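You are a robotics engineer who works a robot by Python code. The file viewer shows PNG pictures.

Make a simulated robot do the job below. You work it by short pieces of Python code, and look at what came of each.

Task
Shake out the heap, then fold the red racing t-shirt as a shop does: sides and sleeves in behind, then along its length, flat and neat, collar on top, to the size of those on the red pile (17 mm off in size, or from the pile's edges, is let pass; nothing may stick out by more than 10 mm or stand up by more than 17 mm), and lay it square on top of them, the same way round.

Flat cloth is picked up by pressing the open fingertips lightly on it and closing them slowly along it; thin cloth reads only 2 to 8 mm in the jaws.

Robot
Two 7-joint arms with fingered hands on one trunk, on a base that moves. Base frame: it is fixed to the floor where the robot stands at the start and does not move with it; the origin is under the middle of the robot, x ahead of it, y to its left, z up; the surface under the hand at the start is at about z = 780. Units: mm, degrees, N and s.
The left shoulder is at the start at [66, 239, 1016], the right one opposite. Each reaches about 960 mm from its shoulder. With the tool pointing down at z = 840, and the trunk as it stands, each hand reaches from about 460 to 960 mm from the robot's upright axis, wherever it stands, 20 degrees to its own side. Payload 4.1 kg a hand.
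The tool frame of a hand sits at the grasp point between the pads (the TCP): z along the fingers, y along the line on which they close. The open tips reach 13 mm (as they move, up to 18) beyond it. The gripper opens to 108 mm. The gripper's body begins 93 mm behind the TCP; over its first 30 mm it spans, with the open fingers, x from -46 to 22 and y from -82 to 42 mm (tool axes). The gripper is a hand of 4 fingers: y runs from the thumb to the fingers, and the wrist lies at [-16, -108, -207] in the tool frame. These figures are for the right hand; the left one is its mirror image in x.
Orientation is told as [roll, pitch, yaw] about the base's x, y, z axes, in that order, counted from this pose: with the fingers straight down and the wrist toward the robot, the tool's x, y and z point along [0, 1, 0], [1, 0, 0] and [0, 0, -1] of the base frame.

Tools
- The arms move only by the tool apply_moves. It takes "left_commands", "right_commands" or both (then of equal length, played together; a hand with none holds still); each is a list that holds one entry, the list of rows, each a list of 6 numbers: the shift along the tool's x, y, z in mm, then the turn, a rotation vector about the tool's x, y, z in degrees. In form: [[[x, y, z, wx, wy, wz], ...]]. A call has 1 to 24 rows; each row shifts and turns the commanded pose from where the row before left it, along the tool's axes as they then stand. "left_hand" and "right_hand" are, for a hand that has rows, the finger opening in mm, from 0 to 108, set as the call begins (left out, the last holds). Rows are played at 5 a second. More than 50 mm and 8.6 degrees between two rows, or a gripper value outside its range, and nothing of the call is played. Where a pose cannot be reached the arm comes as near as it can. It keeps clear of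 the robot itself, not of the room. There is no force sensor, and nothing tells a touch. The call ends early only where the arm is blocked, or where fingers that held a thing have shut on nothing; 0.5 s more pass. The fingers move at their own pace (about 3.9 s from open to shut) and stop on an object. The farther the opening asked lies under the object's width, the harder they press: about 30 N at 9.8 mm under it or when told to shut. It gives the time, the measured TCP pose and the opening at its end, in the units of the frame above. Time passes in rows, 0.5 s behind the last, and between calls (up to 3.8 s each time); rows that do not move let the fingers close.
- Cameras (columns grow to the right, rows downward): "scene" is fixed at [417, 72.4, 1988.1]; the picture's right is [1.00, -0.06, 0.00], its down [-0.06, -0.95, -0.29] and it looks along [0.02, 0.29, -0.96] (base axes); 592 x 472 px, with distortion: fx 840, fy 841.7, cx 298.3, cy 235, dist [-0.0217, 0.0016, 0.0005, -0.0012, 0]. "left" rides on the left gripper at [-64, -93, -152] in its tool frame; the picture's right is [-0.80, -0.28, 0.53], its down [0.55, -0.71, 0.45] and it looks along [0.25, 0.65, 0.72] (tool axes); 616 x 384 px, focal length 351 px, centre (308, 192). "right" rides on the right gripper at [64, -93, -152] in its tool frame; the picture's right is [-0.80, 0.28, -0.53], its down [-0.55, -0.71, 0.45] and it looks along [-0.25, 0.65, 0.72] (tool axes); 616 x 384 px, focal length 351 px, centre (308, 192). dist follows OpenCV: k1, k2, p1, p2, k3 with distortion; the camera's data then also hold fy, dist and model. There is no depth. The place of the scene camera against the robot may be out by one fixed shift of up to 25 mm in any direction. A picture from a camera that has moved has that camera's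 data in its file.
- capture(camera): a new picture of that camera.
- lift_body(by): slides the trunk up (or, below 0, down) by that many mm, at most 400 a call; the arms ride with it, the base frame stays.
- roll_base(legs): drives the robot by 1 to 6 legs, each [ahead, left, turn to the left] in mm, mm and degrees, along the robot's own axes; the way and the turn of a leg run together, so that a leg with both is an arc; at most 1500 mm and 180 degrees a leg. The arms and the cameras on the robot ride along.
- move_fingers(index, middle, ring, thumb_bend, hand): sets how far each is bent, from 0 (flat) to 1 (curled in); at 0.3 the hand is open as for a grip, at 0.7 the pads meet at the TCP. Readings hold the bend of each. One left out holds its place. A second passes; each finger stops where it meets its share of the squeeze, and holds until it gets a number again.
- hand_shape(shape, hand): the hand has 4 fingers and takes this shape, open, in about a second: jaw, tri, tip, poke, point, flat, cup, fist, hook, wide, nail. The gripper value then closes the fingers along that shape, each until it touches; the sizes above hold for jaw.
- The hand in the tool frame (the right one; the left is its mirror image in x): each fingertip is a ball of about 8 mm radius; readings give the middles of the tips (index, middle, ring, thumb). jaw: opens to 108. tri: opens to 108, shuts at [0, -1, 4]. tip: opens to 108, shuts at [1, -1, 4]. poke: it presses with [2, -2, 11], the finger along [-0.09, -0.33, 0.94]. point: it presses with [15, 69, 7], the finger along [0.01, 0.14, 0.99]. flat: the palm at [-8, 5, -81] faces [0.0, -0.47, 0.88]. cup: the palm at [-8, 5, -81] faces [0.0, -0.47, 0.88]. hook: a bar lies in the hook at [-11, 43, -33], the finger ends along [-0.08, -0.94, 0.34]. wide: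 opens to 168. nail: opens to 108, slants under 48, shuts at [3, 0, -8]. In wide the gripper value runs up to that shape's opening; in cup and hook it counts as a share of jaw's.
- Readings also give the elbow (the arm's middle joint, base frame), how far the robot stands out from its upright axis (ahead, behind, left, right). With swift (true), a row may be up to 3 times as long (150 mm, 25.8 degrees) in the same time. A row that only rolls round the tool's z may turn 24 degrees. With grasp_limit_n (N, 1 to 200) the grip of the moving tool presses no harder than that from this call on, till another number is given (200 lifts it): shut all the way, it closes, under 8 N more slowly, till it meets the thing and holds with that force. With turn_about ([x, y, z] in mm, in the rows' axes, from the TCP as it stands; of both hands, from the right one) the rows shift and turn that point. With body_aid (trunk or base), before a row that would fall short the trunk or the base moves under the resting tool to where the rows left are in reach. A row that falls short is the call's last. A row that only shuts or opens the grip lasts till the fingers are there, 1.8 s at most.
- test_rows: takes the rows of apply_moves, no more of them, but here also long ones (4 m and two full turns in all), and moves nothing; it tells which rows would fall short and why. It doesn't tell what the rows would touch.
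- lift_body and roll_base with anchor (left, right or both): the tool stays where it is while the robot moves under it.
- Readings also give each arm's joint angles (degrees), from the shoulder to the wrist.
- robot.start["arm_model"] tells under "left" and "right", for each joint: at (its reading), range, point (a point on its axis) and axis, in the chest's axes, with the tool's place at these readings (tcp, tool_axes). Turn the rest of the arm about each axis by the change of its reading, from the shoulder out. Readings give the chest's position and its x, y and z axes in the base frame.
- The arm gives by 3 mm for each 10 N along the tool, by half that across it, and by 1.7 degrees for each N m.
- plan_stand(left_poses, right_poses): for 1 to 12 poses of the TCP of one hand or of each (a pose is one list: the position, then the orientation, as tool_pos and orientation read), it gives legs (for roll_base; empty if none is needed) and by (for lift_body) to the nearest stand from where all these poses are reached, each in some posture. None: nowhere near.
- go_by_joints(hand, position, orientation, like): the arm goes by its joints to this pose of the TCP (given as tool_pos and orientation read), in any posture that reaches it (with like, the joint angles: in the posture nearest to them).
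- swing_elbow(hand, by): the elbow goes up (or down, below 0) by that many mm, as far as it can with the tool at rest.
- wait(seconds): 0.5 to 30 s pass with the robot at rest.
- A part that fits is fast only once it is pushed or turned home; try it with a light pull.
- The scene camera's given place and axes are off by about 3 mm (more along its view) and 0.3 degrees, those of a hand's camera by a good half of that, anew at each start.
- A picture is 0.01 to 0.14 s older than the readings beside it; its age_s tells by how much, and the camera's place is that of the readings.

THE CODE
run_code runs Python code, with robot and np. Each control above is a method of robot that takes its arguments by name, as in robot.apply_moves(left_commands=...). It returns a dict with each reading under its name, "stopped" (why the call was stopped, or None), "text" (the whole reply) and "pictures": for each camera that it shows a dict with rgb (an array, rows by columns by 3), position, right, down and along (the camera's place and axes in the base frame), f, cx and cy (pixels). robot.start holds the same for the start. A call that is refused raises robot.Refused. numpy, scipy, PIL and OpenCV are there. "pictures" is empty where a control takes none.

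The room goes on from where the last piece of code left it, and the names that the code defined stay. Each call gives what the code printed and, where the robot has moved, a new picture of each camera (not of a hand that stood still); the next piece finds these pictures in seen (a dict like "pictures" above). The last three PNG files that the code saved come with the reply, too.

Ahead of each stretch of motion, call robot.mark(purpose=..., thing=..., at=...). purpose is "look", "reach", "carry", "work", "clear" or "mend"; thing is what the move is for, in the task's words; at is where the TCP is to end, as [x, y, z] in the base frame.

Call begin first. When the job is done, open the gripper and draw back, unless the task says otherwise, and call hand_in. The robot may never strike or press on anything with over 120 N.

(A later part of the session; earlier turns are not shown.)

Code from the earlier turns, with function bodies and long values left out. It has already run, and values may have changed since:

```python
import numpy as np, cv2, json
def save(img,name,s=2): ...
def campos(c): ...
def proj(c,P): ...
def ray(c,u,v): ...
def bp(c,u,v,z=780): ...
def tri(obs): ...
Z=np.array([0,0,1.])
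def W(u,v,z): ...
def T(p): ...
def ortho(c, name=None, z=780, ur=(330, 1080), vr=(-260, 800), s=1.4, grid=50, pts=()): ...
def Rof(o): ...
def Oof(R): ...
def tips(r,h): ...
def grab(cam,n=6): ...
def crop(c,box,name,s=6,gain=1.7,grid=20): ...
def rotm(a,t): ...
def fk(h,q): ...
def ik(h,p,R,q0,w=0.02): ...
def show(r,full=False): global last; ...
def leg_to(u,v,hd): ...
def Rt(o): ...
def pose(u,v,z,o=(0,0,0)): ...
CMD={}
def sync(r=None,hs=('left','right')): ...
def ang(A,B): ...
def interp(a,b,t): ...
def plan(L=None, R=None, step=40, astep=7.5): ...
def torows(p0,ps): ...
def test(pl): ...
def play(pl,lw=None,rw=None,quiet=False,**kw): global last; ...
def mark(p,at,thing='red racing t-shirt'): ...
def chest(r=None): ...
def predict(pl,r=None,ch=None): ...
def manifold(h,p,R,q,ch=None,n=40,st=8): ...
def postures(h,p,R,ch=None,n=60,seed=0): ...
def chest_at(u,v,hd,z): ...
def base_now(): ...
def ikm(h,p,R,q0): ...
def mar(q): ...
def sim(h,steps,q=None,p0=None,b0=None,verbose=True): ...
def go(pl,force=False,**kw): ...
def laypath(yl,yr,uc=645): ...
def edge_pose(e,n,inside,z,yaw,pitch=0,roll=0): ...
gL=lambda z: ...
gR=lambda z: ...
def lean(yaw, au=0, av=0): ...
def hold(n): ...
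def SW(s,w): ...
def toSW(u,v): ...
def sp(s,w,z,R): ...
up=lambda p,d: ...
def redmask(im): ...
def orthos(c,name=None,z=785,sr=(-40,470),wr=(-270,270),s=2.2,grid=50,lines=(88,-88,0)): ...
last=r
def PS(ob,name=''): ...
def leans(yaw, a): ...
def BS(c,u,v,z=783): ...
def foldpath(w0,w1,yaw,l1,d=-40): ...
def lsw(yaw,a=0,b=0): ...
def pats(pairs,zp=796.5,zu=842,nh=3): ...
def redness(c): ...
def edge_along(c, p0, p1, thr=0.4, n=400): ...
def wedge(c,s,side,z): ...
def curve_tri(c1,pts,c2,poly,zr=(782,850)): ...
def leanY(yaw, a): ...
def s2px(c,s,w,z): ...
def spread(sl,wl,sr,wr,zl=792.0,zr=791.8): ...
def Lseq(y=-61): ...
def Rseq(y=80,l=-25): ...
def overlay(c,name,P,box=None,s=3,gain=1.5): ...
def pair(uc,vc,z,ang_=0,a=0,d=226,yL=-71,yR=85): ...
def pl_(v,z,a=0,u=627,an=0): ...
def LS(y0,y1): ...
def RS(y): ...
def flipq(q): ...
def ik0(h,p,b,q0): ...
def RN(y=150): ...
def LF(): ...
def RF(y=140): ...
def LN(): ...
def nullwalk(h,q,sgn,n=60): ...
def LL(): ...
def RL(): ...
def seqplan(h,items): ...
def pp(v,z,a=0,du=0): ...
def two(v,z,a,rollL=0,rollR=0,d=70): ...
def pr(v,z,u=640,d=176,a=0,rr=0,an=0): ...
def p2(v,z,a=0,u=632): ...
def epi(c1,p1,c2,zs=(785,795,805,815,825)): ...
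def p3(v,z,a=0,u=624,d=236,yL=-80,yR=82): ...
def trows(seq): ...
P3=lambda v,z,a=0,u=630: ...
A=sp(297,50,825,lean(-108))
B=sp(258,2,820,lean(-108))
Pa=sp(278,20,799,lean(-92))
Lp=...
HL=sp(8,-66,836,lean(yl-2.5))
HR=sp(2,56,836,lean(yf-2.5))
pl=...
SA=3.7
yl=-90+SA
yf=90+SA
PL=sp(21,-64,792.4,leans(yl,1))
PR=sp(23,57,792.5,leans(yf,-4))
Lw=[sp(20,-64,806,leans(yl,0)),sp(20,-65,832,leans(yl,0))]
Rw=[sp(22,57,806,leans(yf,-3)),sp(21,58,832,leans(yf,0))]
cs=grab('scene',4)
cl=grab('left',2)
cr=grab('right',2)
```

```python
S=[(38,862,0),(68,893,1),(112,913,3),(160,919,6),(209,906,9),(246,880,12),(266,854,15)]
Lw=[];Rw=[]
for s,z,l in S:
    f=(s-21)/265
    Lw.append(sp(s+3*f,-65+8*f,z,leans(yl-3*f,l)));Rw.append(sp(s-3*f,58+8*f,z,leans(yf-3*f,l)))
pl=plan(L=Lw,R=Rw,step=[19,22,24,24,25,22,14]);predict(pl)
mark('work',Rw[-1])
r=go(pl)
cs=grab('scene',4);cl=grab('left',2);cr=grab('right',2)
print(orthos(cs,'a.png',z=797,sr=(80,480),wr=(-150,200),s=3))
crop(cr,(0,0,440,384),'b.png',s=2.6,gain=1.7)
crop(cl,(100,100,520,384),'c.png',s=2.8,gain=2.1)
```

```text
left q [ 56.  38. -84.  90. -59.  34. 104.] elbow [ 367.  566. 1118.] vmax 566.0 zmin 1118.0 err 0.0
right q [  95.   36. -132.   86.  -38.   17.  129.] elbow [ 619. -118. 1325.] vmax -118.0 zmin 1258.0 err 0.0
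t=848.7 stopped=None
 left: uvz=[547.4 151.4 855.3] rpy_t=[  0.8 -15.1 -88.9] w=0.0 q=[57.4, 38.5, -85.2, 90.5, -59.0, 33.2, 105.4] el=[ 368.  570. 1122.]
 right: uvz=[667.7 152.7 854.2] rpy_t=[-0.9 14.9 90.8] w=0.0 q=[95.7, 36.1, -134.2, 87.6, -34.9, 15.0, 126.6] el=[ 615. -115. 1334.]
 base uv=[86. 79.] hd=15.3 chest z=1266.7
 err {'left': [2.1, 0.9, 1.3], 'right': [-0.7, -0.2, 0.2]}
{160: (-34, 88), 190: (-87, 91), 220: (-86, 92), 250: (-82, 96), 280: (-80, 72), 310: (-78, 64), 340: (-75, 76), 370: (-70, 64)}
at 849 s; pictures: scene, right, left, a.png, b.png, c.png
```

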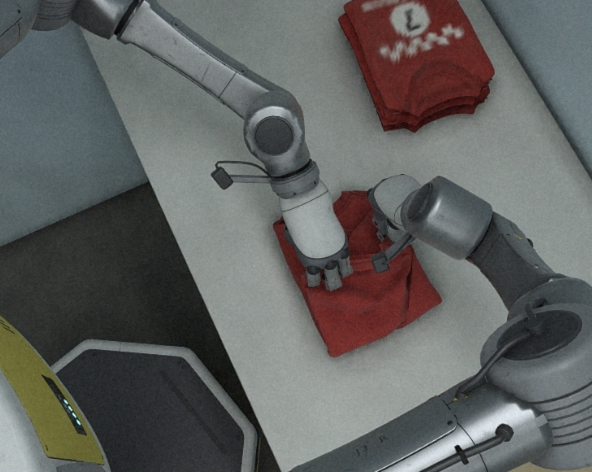

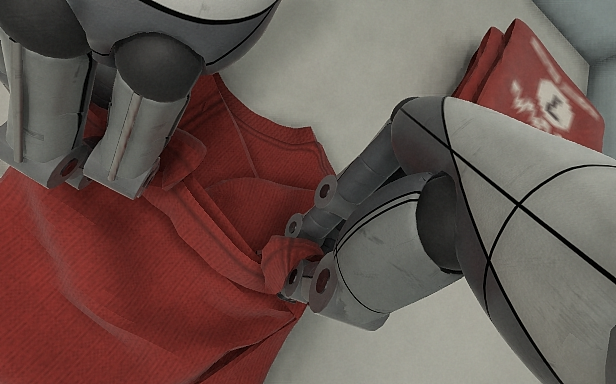

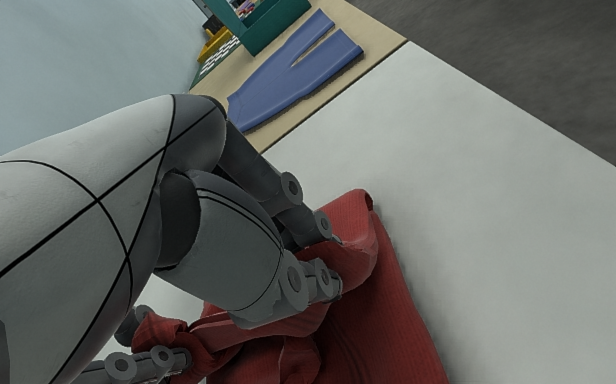

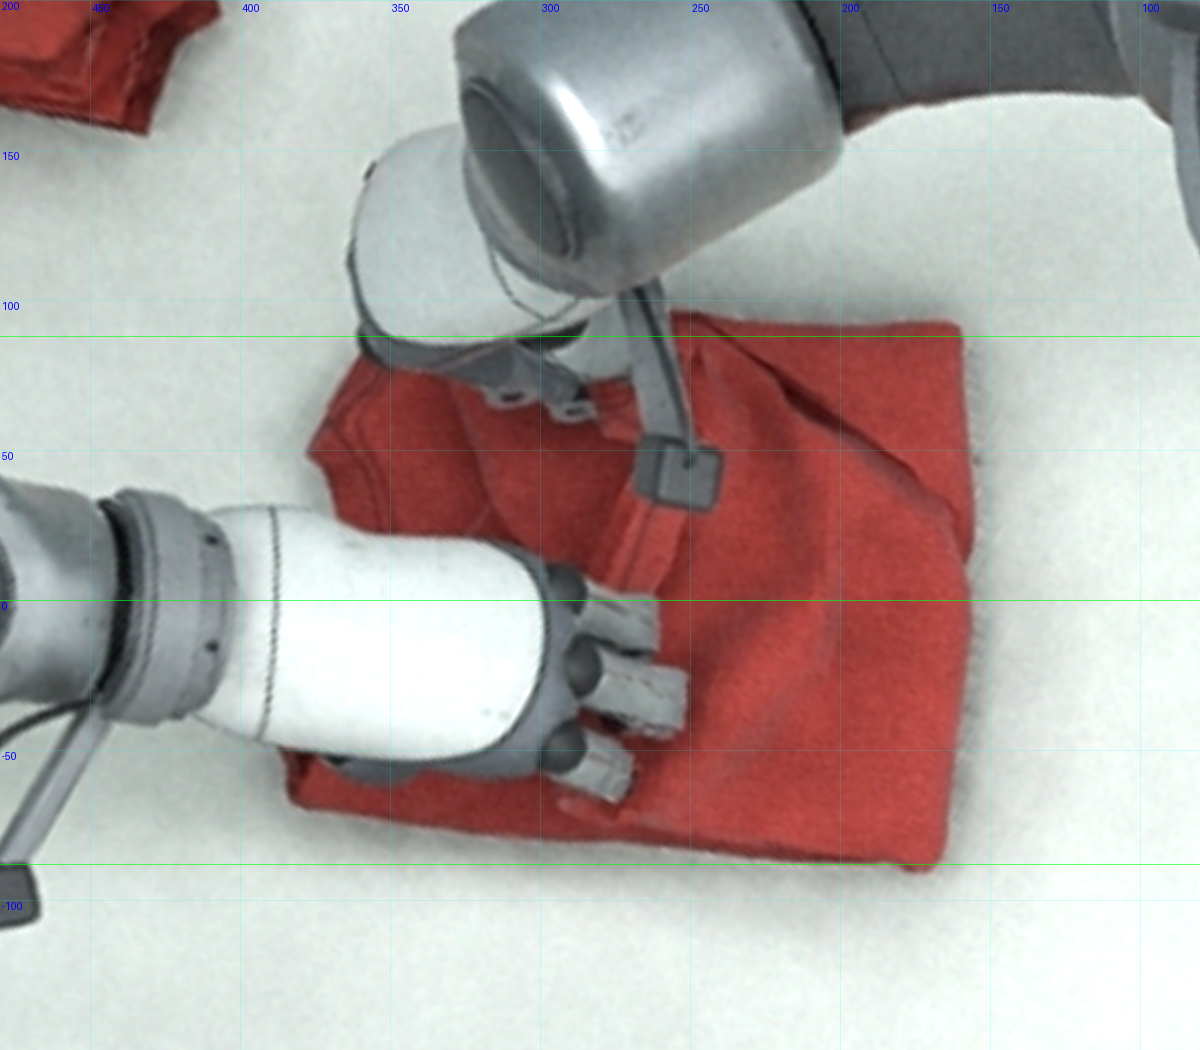

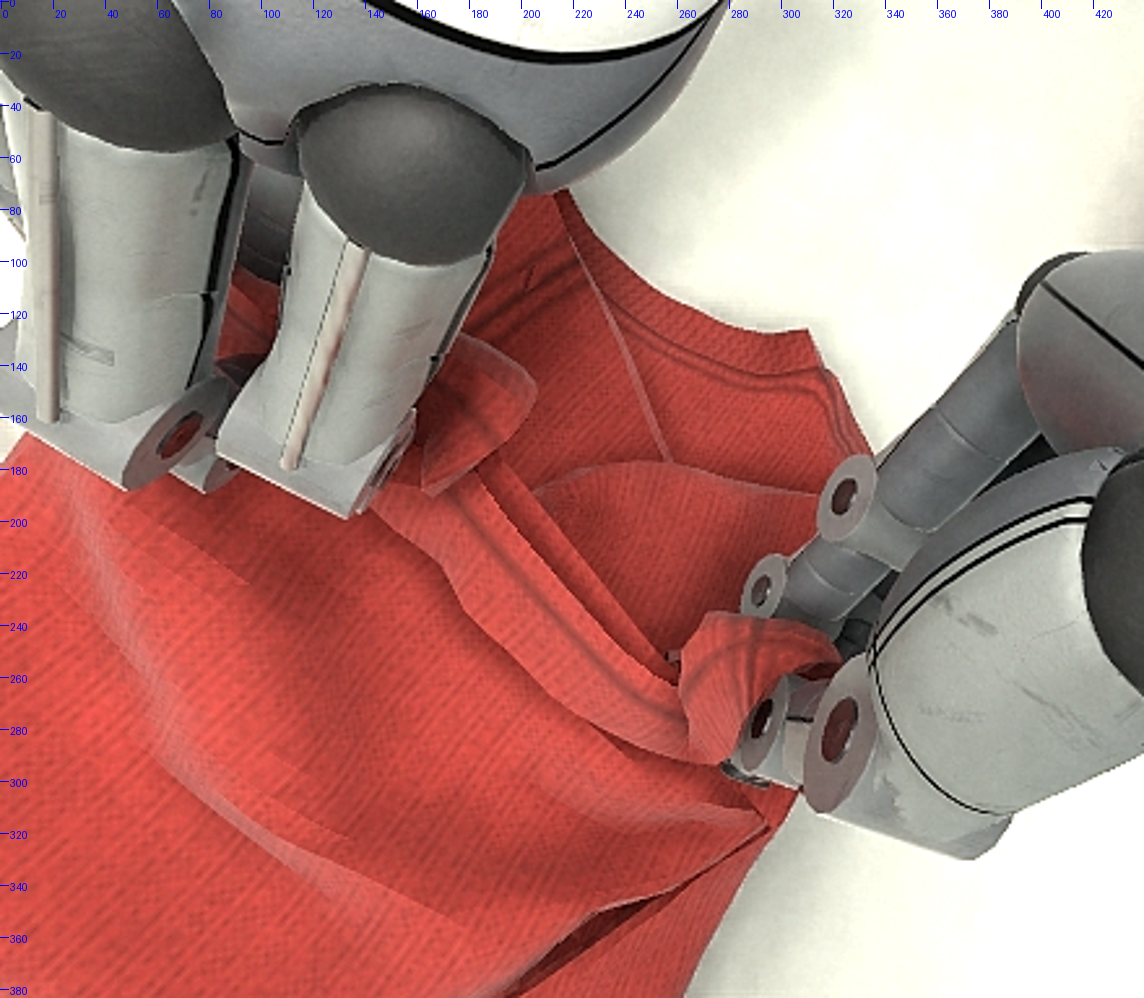

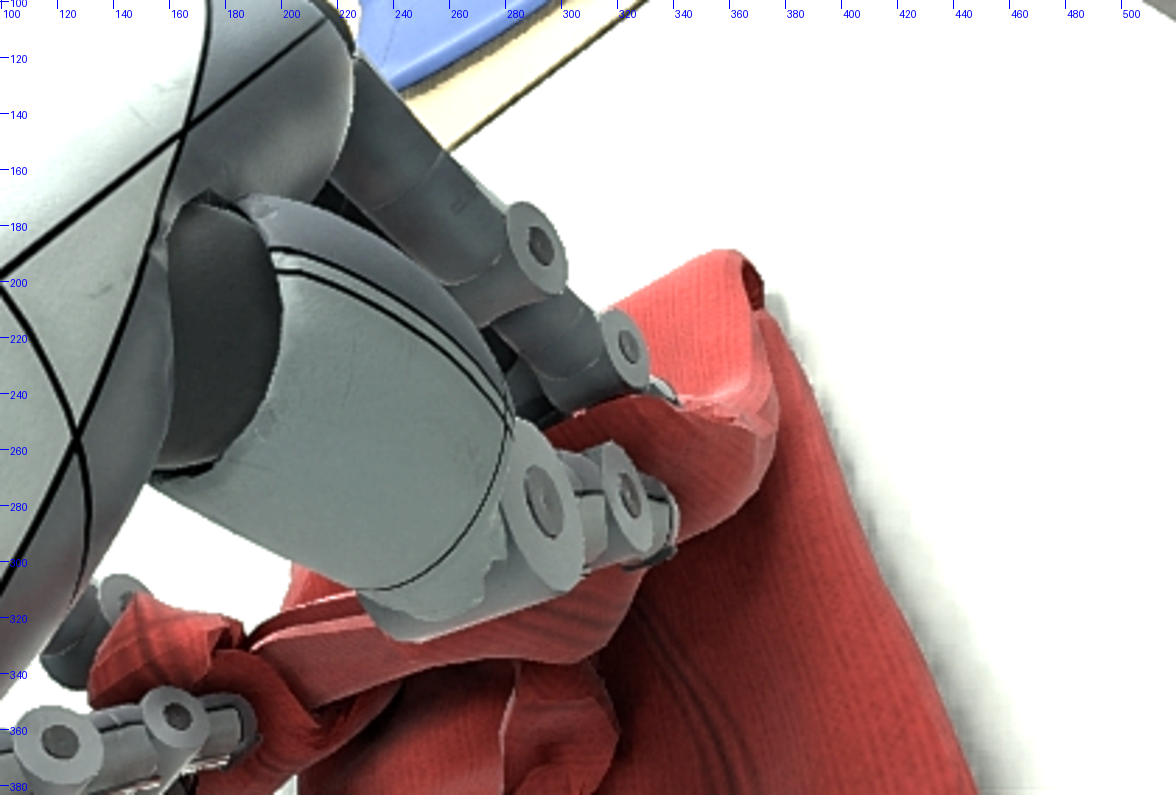

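```python
Lw=[sp(279,-57,837,leans(yl-3,21)),sp(286,-57,820,leans(yl-3,26))];Rw=[sp(275,66,836,leans(yf-3,18)),sp(282,66,820,leans(yf-3,21))]
pl=plan(L=Lw,R=Rw,step=[9,7]);predict(pl)
mark('work',Rw[-1])
r=go(pl)
cs=grab('scene',4);cl=grab('left',2);cr=grab('right',2)
print(orthos(cs,'a.png',z=797,sr=(80,480),wr=(-150,200),s=3))
crop(cr,(0,0,440,384),'b.png',s=2.6,gain=1.7)
crop(cl,(100,100,520,384),'c.png',s=2.8,gain=2.1)
```

```text
left q [ 43.  37. -75.  83. -49.  41.  83.] elbow [ 312.  567. 1048.] vmax 571.0 zmin 1048.0 err 0.0
right q [  96.   26. -139.   79.  -33.   18.  131.] elbow [ 615.  -55. 1313.] vmax -55.0 zmin 1313.0 err 0.0
t=851.2 stopped=None
 left: uvz=[546.2 169.3 821.9] rpy_t=[  1.4 -26.1 -89.7] w=0.0 q=[43.3, 37.2, -75.0, 83.2, -49.0, 41.0, 83.6] el=[ 311.  569. 1051.]
 right: uvz=[667.2 170.9 819.8] rpy_t=[-1.3 20.8 90.4] w=0.0 q=[96.0, 26.6, -138.9, 80.8, -32.8, 16.6, 130.8] el=[ 611.  -56. 1318.]
 base uv=[86. 79.] hd=15.3 chest z=1266.7
 err {'left': [1.4, 1.6, 1.9], 'right': [-0.6, -0.7, -0.2]}
{190: (-87, 94), 220: (-86, 93), 250: (-83, 90), 280: (-82, 62), 310: (-79, 57), 340: (-75, 64), 370: (-70, 63)}
at 851 s; pictures: scene, right, left, a.png, b.png, c.png
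```

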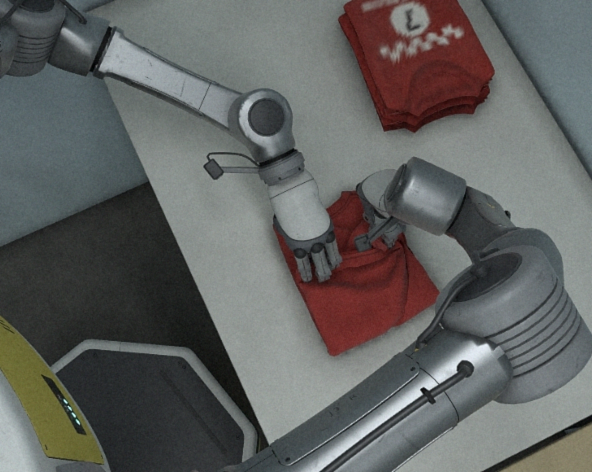

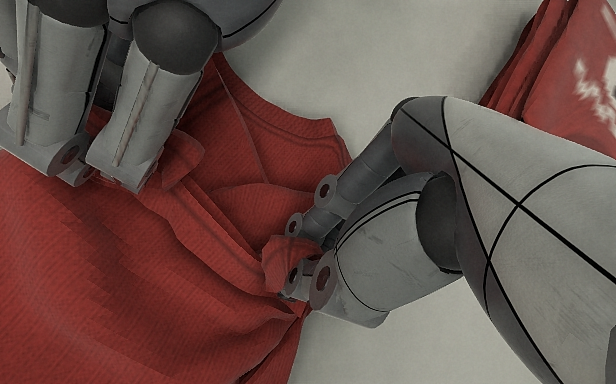

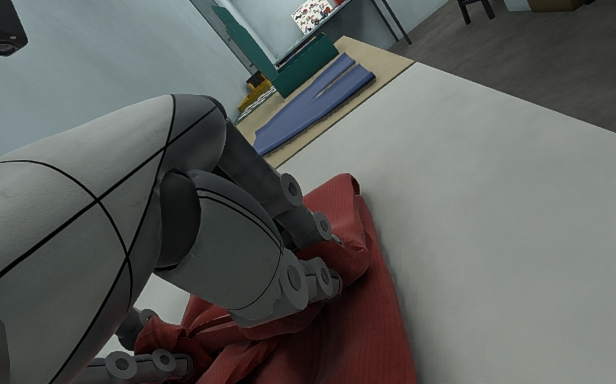

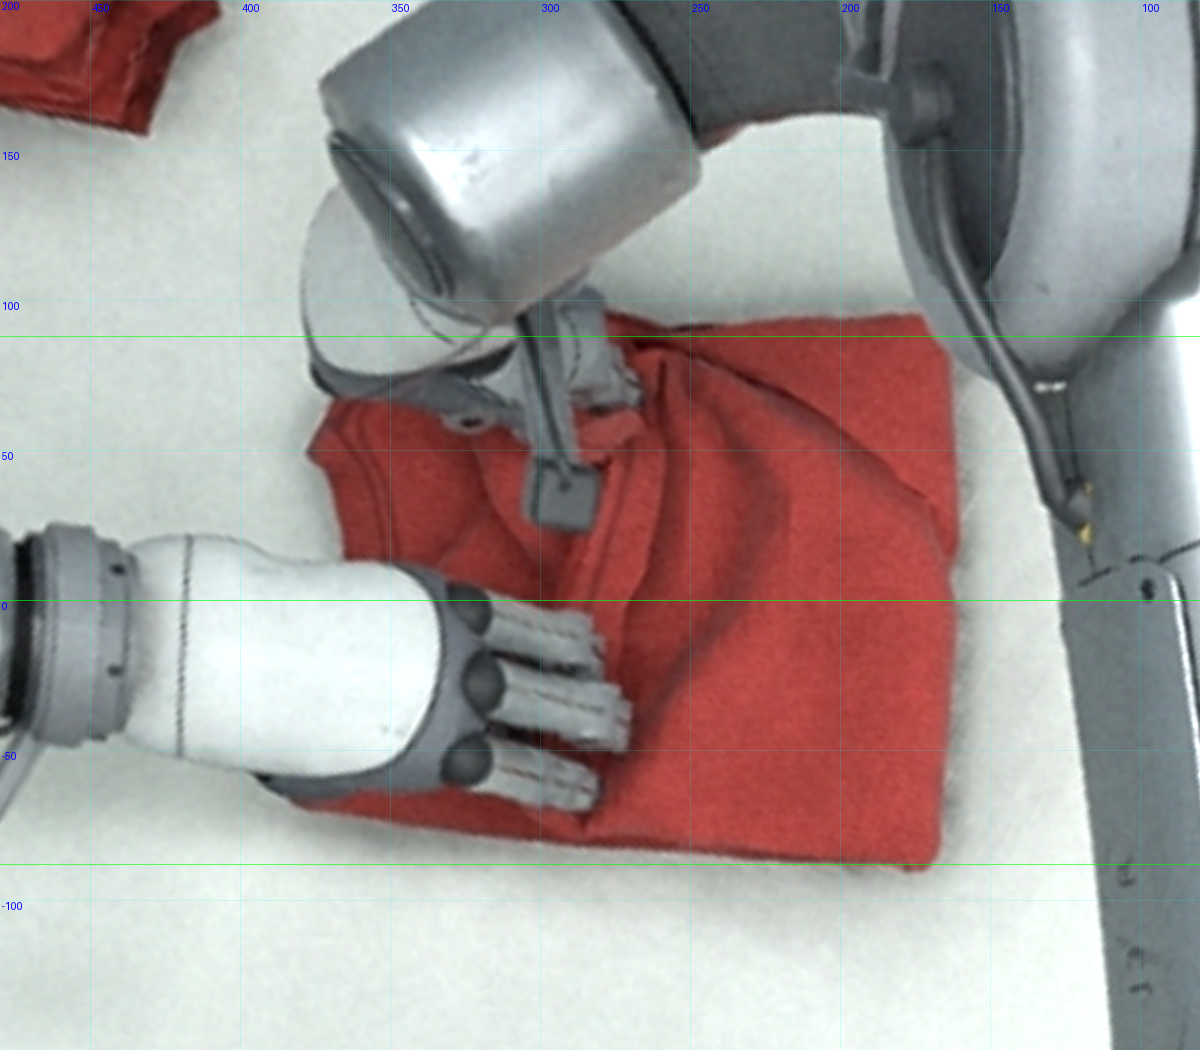

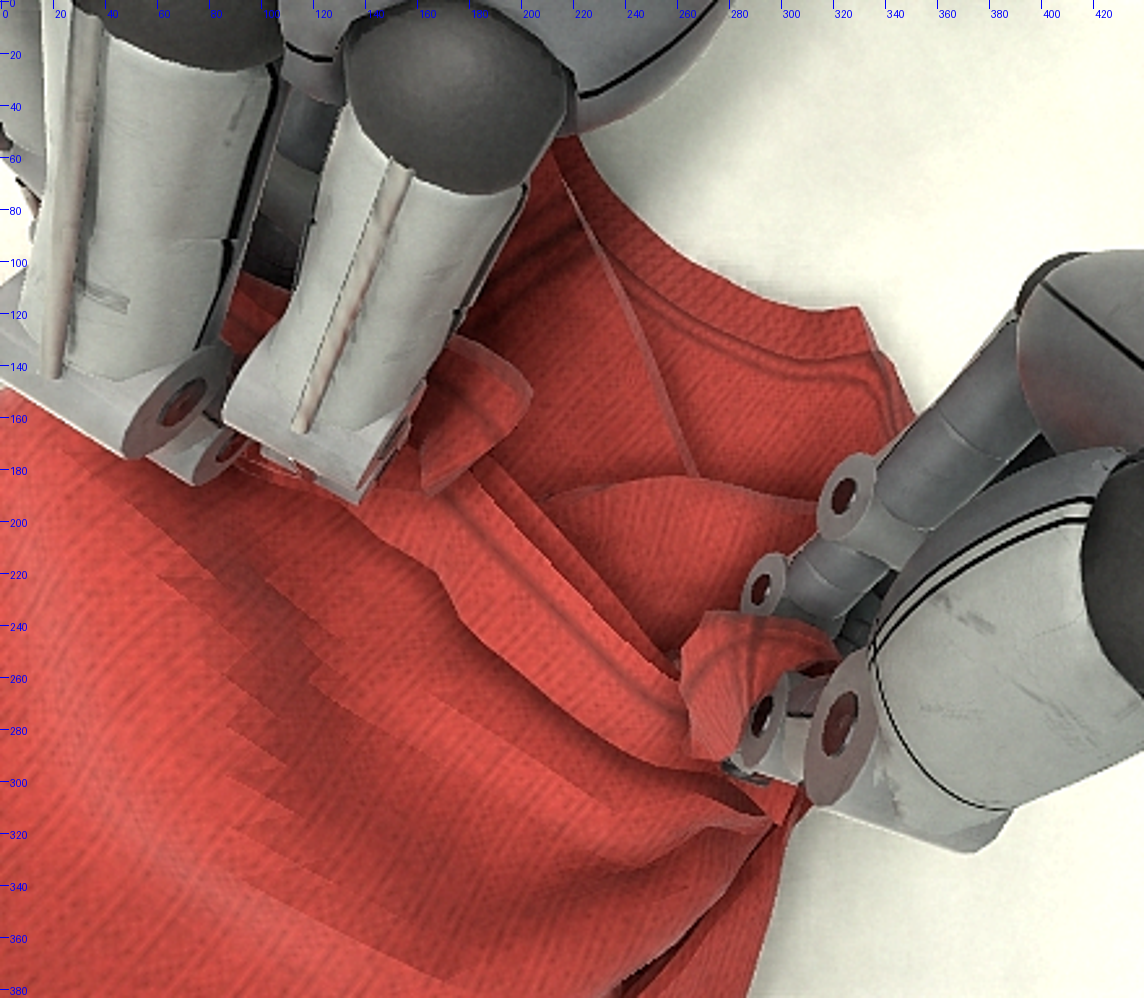

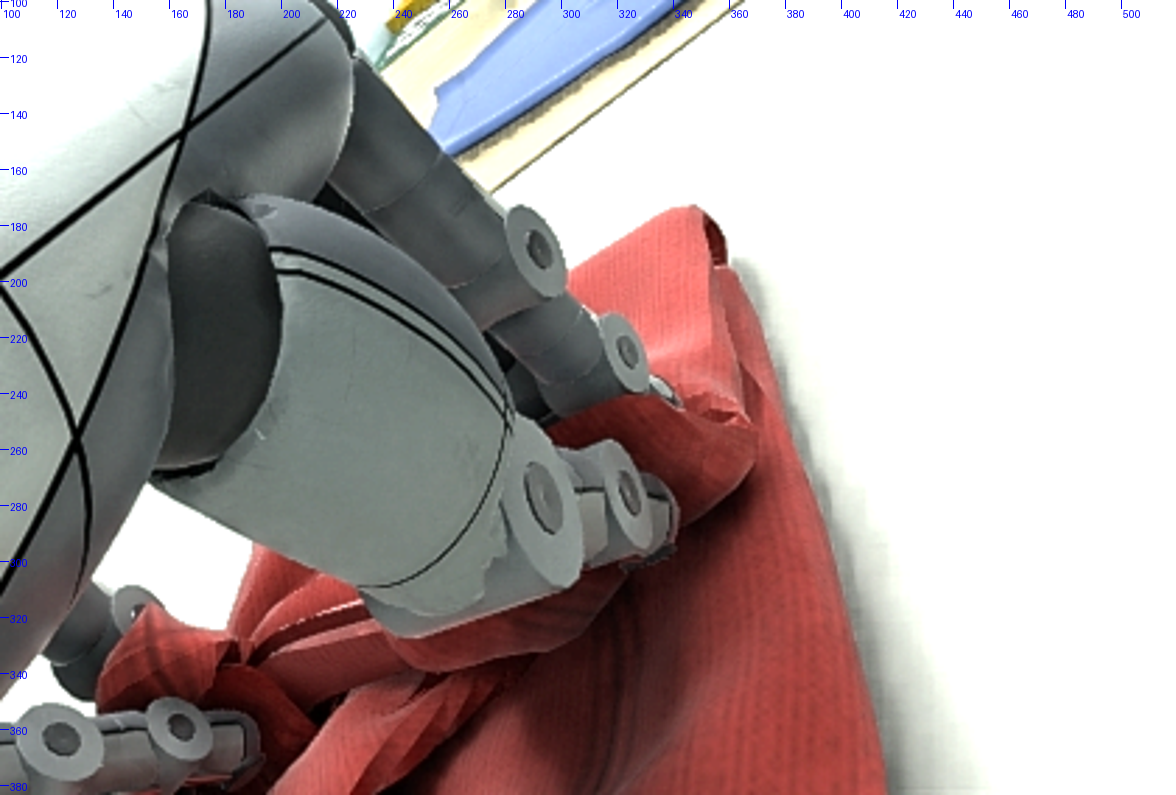

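```python
a=yl-3;b=yf-3
Lw=[sp(284,-57,821,leans(a,22)),sp(284,-57,821,leans(a,16)),sp(285,-57,821,leans(a,10)),sp(287,-57,821,leans(a,4))]+[sp(s,-56,z,leans(a,l)) for s,z,l in [(293,820,0),(301,820,-3),(310,819,-6),(319,819,-8),(328,819,-10),(337,819,-10),(343,826,-10),(344,840,-9),(340,858,-6)]]
Rw=[sp(280,66,820,leans(b,17)),sp(280,66,820,leans(b,12)),sp(281,66,820,leans(b,7)),sp(283,65,820,leans(b,2))]+[sp(s,w,z,leans(b,l)) for s,w,z,l in [(289,64,820,-1),(297,63,819,-4),(306,62,819,-7),(315,61,818,-9),(324,60,818,-10),(333,59,818,-10),(339,59,826,-10),(339,59,841,-9),(335,60,858,-6)]]
pl={'left':Lw,'right':Rw};predict(pl)
mark('clear',Rw[-1])
r=go(pl,lw=30,rw=30)
cs=grab('scene',4);cl=grab('left',2);cr=grab('right',2)
print(orthos(cs,'a.png',z=797,sr=(80,480),wr=(-150,200),s=3))
crop(cr,(0,60,440,384),'b.png',s=2.7,gain=1.8)
crop(cl,(100,100,520,384),'c.png',s=2.8,gain=2.2)
```

```text
left q [ 74.  41. -99.  93. -71.  37. 126.] elbow [ 411.  567. 1221.] vmax 569.0 zmin 1065.0 err 0.0
right q [  77.   41. -111.   86.  -33.   12.  111.] elbow [ 613. -180. 1232.] vmax -82.0 zmin 1169.0 err 0.0
t=854.8 stopped=None
 left: uvz=[544.1 223.4 859.5] rpy_t=[ -0.5   6.2 -89.4] w=31.3 q=[74.5, 41.2, -99.1, 93.6, -71.0, 37.0, 126.4] el=[ 409.  567. 1224.]
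 right: uvz=[656.9 222.9 858. ] rpy_t=[ 0.3 -6.2 90.8] w=31.3 q=[76.9, 42.1, -111.1, 87.2, -32.4, 10.7, 109.9] el=[ 610. -183. 1236.]
 base uv=[86. 79.] hd=15.3 chest z=1268.4
 err {'left': [1.8, 1.8, 1.5], 'right': [-1.4, -1.2, 0.0]}
{190: (-81, 95), 220: (-82, 99), 250: (-82, 95), 280: (-84, 66), 310: (-85, 66), 340: (-84, 69), 370: (-82, 58)}
at 855 s; pictures: scene, right, left, a.png, b.png, c.png
```

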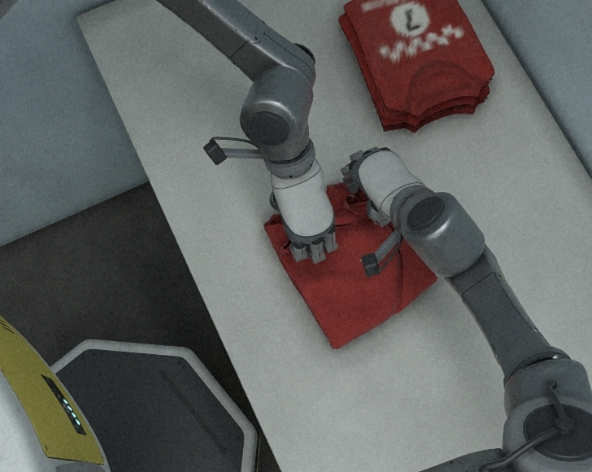

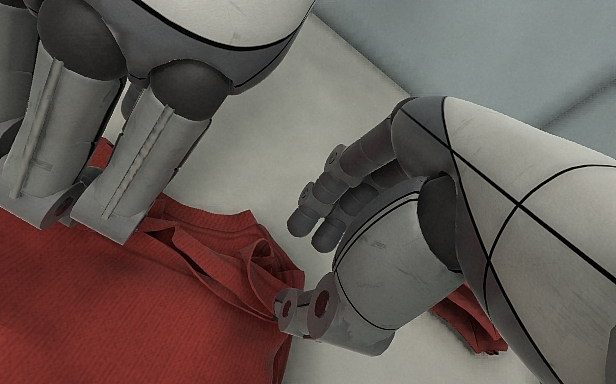

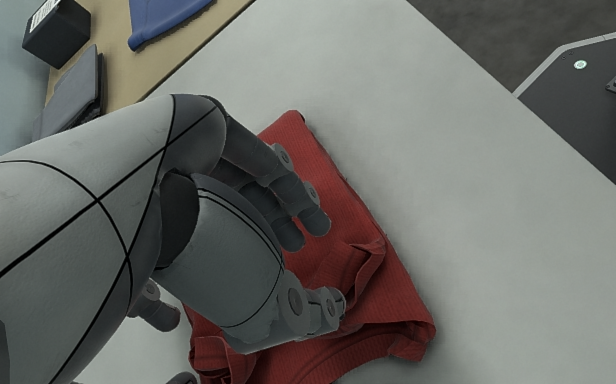

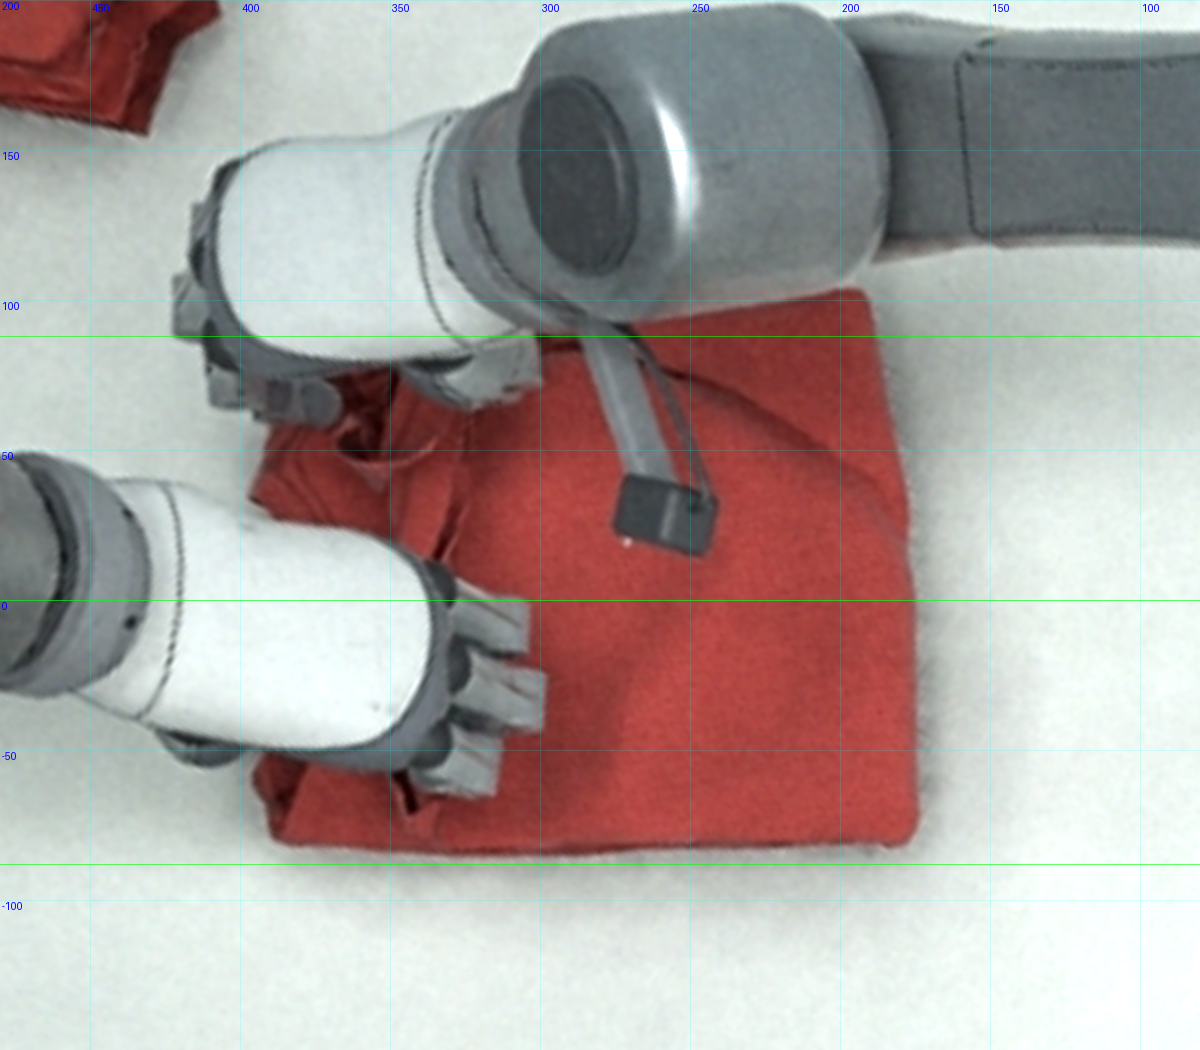

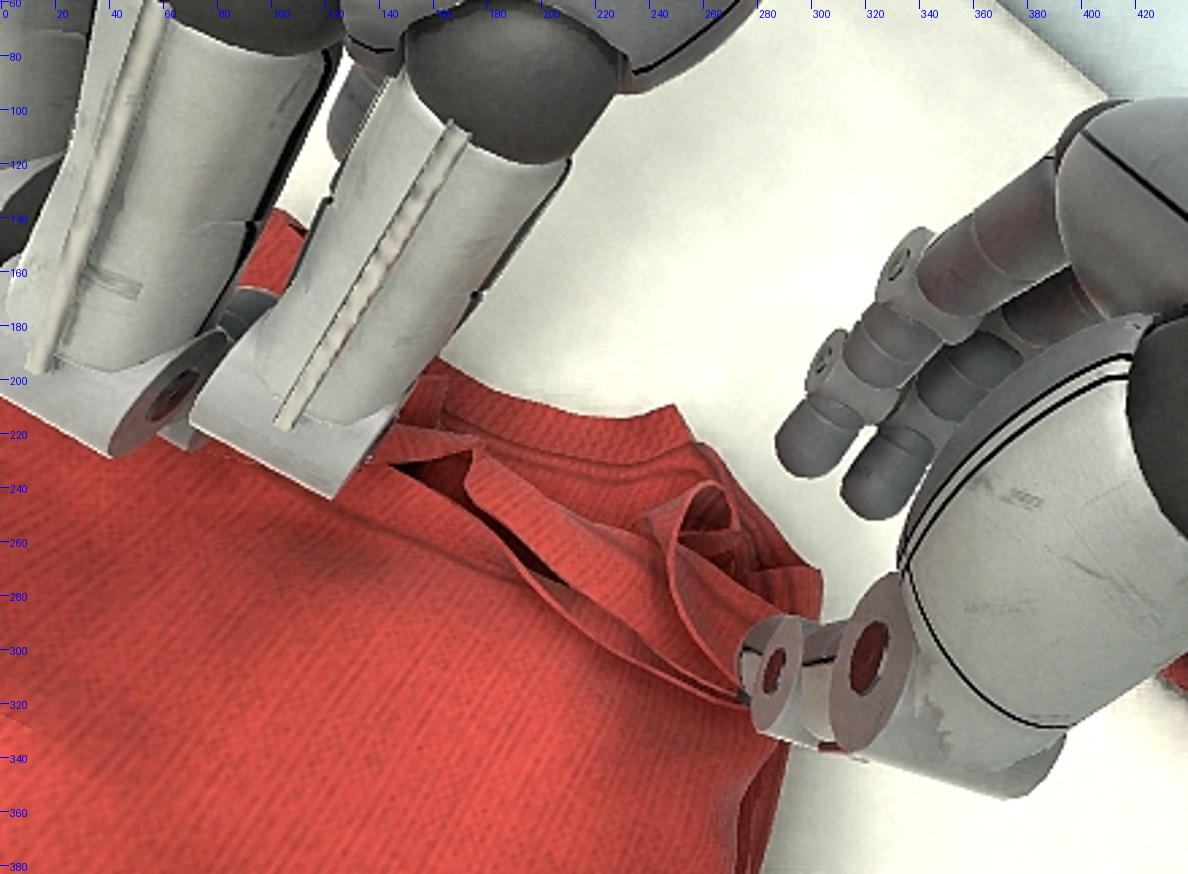

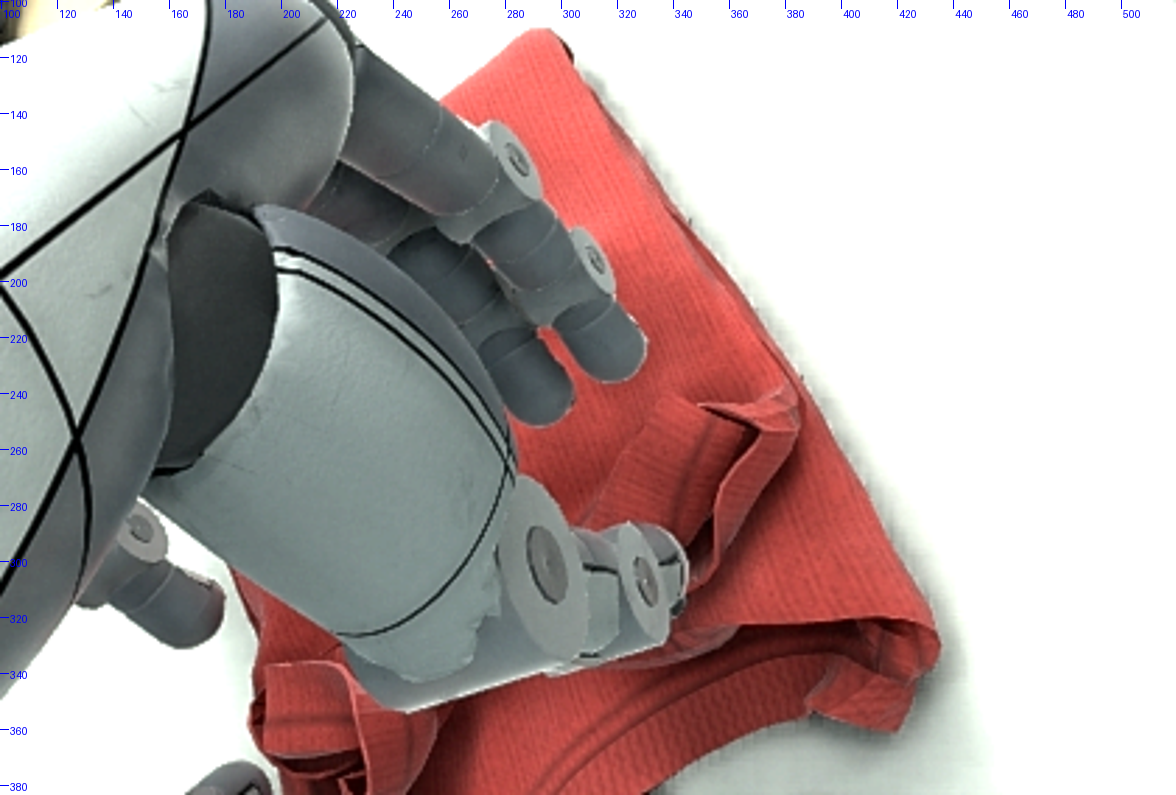

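```python
cs=grab('scene',8)
crop(cs,(255,170,445,360),'a.png',s=6,gain=2.0)
PS([(cl,419,360),(cr,96,137)],'near tip?')
PS([(cr,249,210),(cs,328.5,185)],'far tip')
PS([(cr,264,238),(cs,348,198.5)],'far hem loop')
for p in [(338,241),(349,244),(385,243),(368,253),(293,110),(434,328)]:
    print(p,[(BS(cl,*p,z).tolist(),proj(cs,bp(cl,*p,z))[0].round(1).tolist()) for z in (800,810,820)])
```

```text
near tip? [393.3 -70.5] [524.4 273.9 795.4] [[6.3, -12.5], [13.9, 1.2]]
far tip [394.1  34. ] [628.6 281.5 802.6] [[1.4, 0.6], [-0.6, 0.4]]
far hem loop [351.7  40.9] [638.3 239.6 837.7] [[1.7, 1.1], [-0.7, 0.3]]
(338, 241) [([308.0, -56.0], [303.5, 262.1]), ([313.0, -59.0], [300.3, 258.2]), ([318.0, -61.0], [297.1, 254.3])]
(349, 244) [([315.0, -62.0], [297.7, 260.2]), ([320.0, -64.0], [294.8, 256.3]), ([325.0, -67.0], [291.8, 252.5])]
(385, 243) [([329.0, -84.0], [280.2, 259.0]), ([333.0, -85.0], [277.9, 255.2]), ([337.0, -86.0], [275.5, 251.4])]
(368, 253) [([328.0, -70.0], [288.3, 255.2]), ([333.0, -72.0], [285.7, 251.6]), ([337.0, -74.0], [283.1, 247.9])]
(293, 110) [([171.0, -78.0], [337.1, 350.5]), ([183.0, -79.0], [332.5, 343.0]), ([194.0, -81.0], [327.8, 335.4])]
(434, 328) [([388.0, -81.0], [262.6, 225.1]), ([389.0, -83.0], [261.0, 222.6]), ([391.0, -84.0], [259.4, 220.1])]
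at 855 s; pictures: a.png
```

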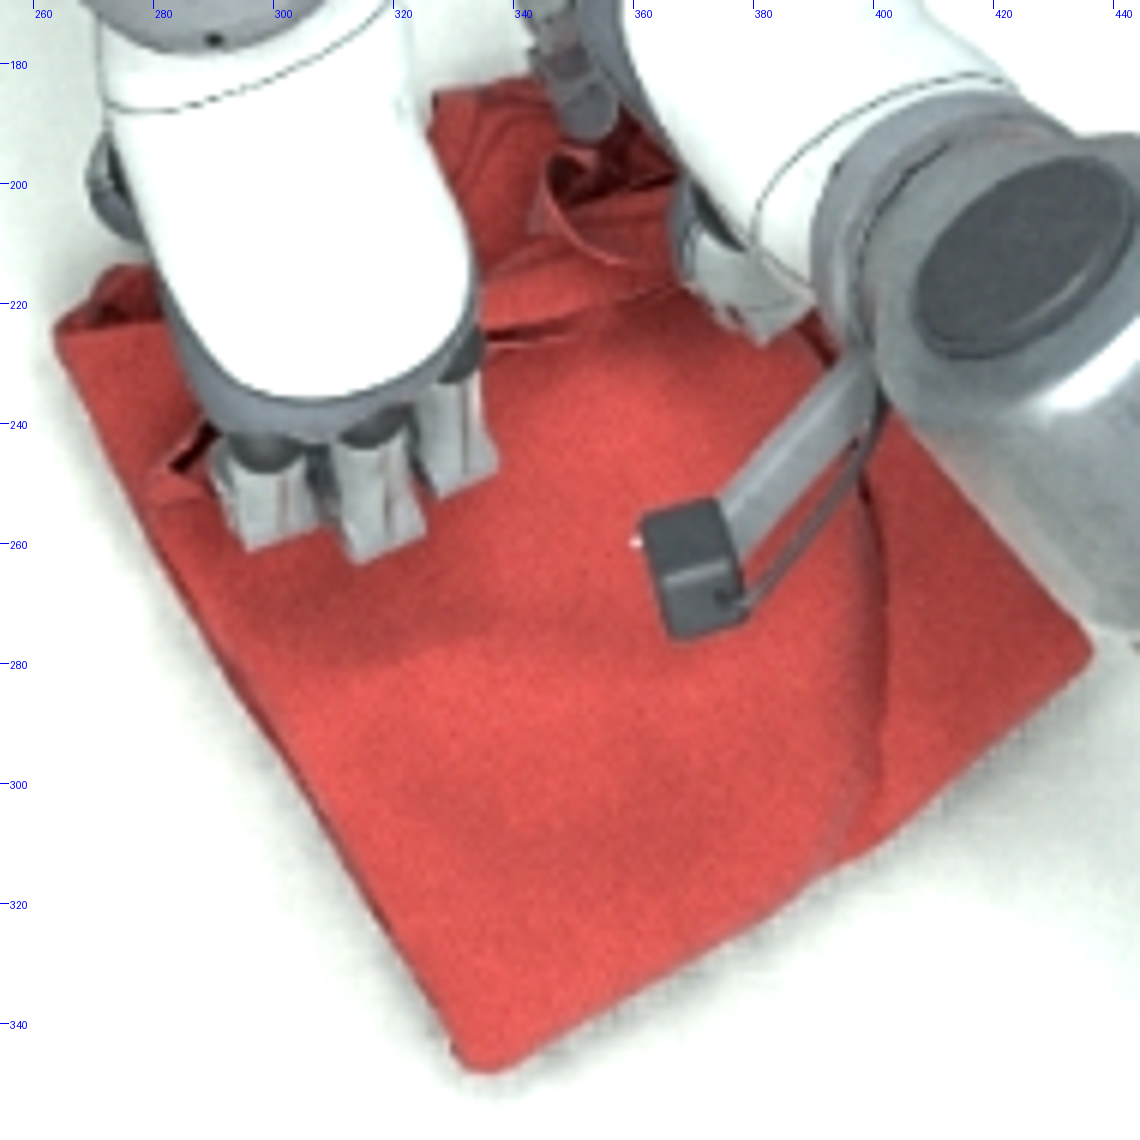

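```python
a=yl+3.5;b=yf+3.5
def pad(Lp,Rp):
    n=max(len(Lp),len(Rp));return {'left':Lp+[Lp[-1]]*(n-len(Lp)),'right':Rp+[Rp[-1]]*(n-len(Rp))}
# right steadies, left brushes
PRs=sp(262,62,797,lsw(b,-2,4));A=sp(317,-62,814,leans(a,0));B=sp(376,-62,812,leans(a,-8))
Rp=seqplan('right',[(up(PRs,48),30),(up(PRs,14),18),(PRs,6)])
Lp=seqplan('left',[(up(A,34),12),(None,2),(up(A,14),12),(A,7)])
pl=pad(Lp,Rp)
sv=dict(CMD);CMD.update({h:pl[h][-1] for h in pl})
Lp=seqplan('left',[(B,8),(up(B,14),14),(sp(368,-62,850,leans(a,-4)),20)])
CMD.update(sv)
pl={'left':pl['left']+Lp,'right':pl['right']+[PRs]*len(Lp)}
predict(pl)
mark('work',B)
r=go(pl,lw=28,rw=24)
cs=grab('scene',4);cl=grab('left',2);cr=grab('right',2)
print(orthos(cs,'a.png',z=797,sr=(80,480),wr=(-150,200),s=3))
crop(cr,(0,0,440,384),'b.png',s=2.7,gain=1.8)
crop(cl,(100,60,520,384),'c.png',s=2.8,gain=2.2)
```

```text
left q [  71.   46. -100.   96.  -72.   31.  129.] elbow [ 385.  595. 1219.] vmax 595.0 zmin 1175.0 err 0.0
right q [  68.   44. -108.   78.  -31.   25.   97.] elbow [ 599. -212. 1188.] vmax -195.0 zmin 1188.0 err 0.0
t=860.0 stopped=None
 left: uvz=[536.5 250.4 851.6] rpy_t=[  0.2   3.8 -82.8] w=28.4 q=[71.5, 46.2, -99.4, 96.2, -72.3, 31.6, 128.4] el=[ 382.  596. 1221.]
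 right: uvz=[663.7 150.7 801.8] rpy_t=[ 3.8 -2.5 97.1] w=22.0 q=[67.5, 44.5, -106.1, 78.7, -33.8, 25.0, 98.9] el=[ 593. -218. 1190.]
 base uv=[86. 79.] hd=15.3 chest z=1270.3
 err {'left': [1.9, 1.2, 1.6], 'right': [-1.4, -0.8, 4.8]}
{190: (-81, 72), 220: (-82, 89), 250: (-81, 63), 280: (-84, 44), 310: (-85, 49), 340: (-85, 92), 370: (-85, 90)}
at 860 s; pictures: scene, right, left, a.png, b.png, c.png
```

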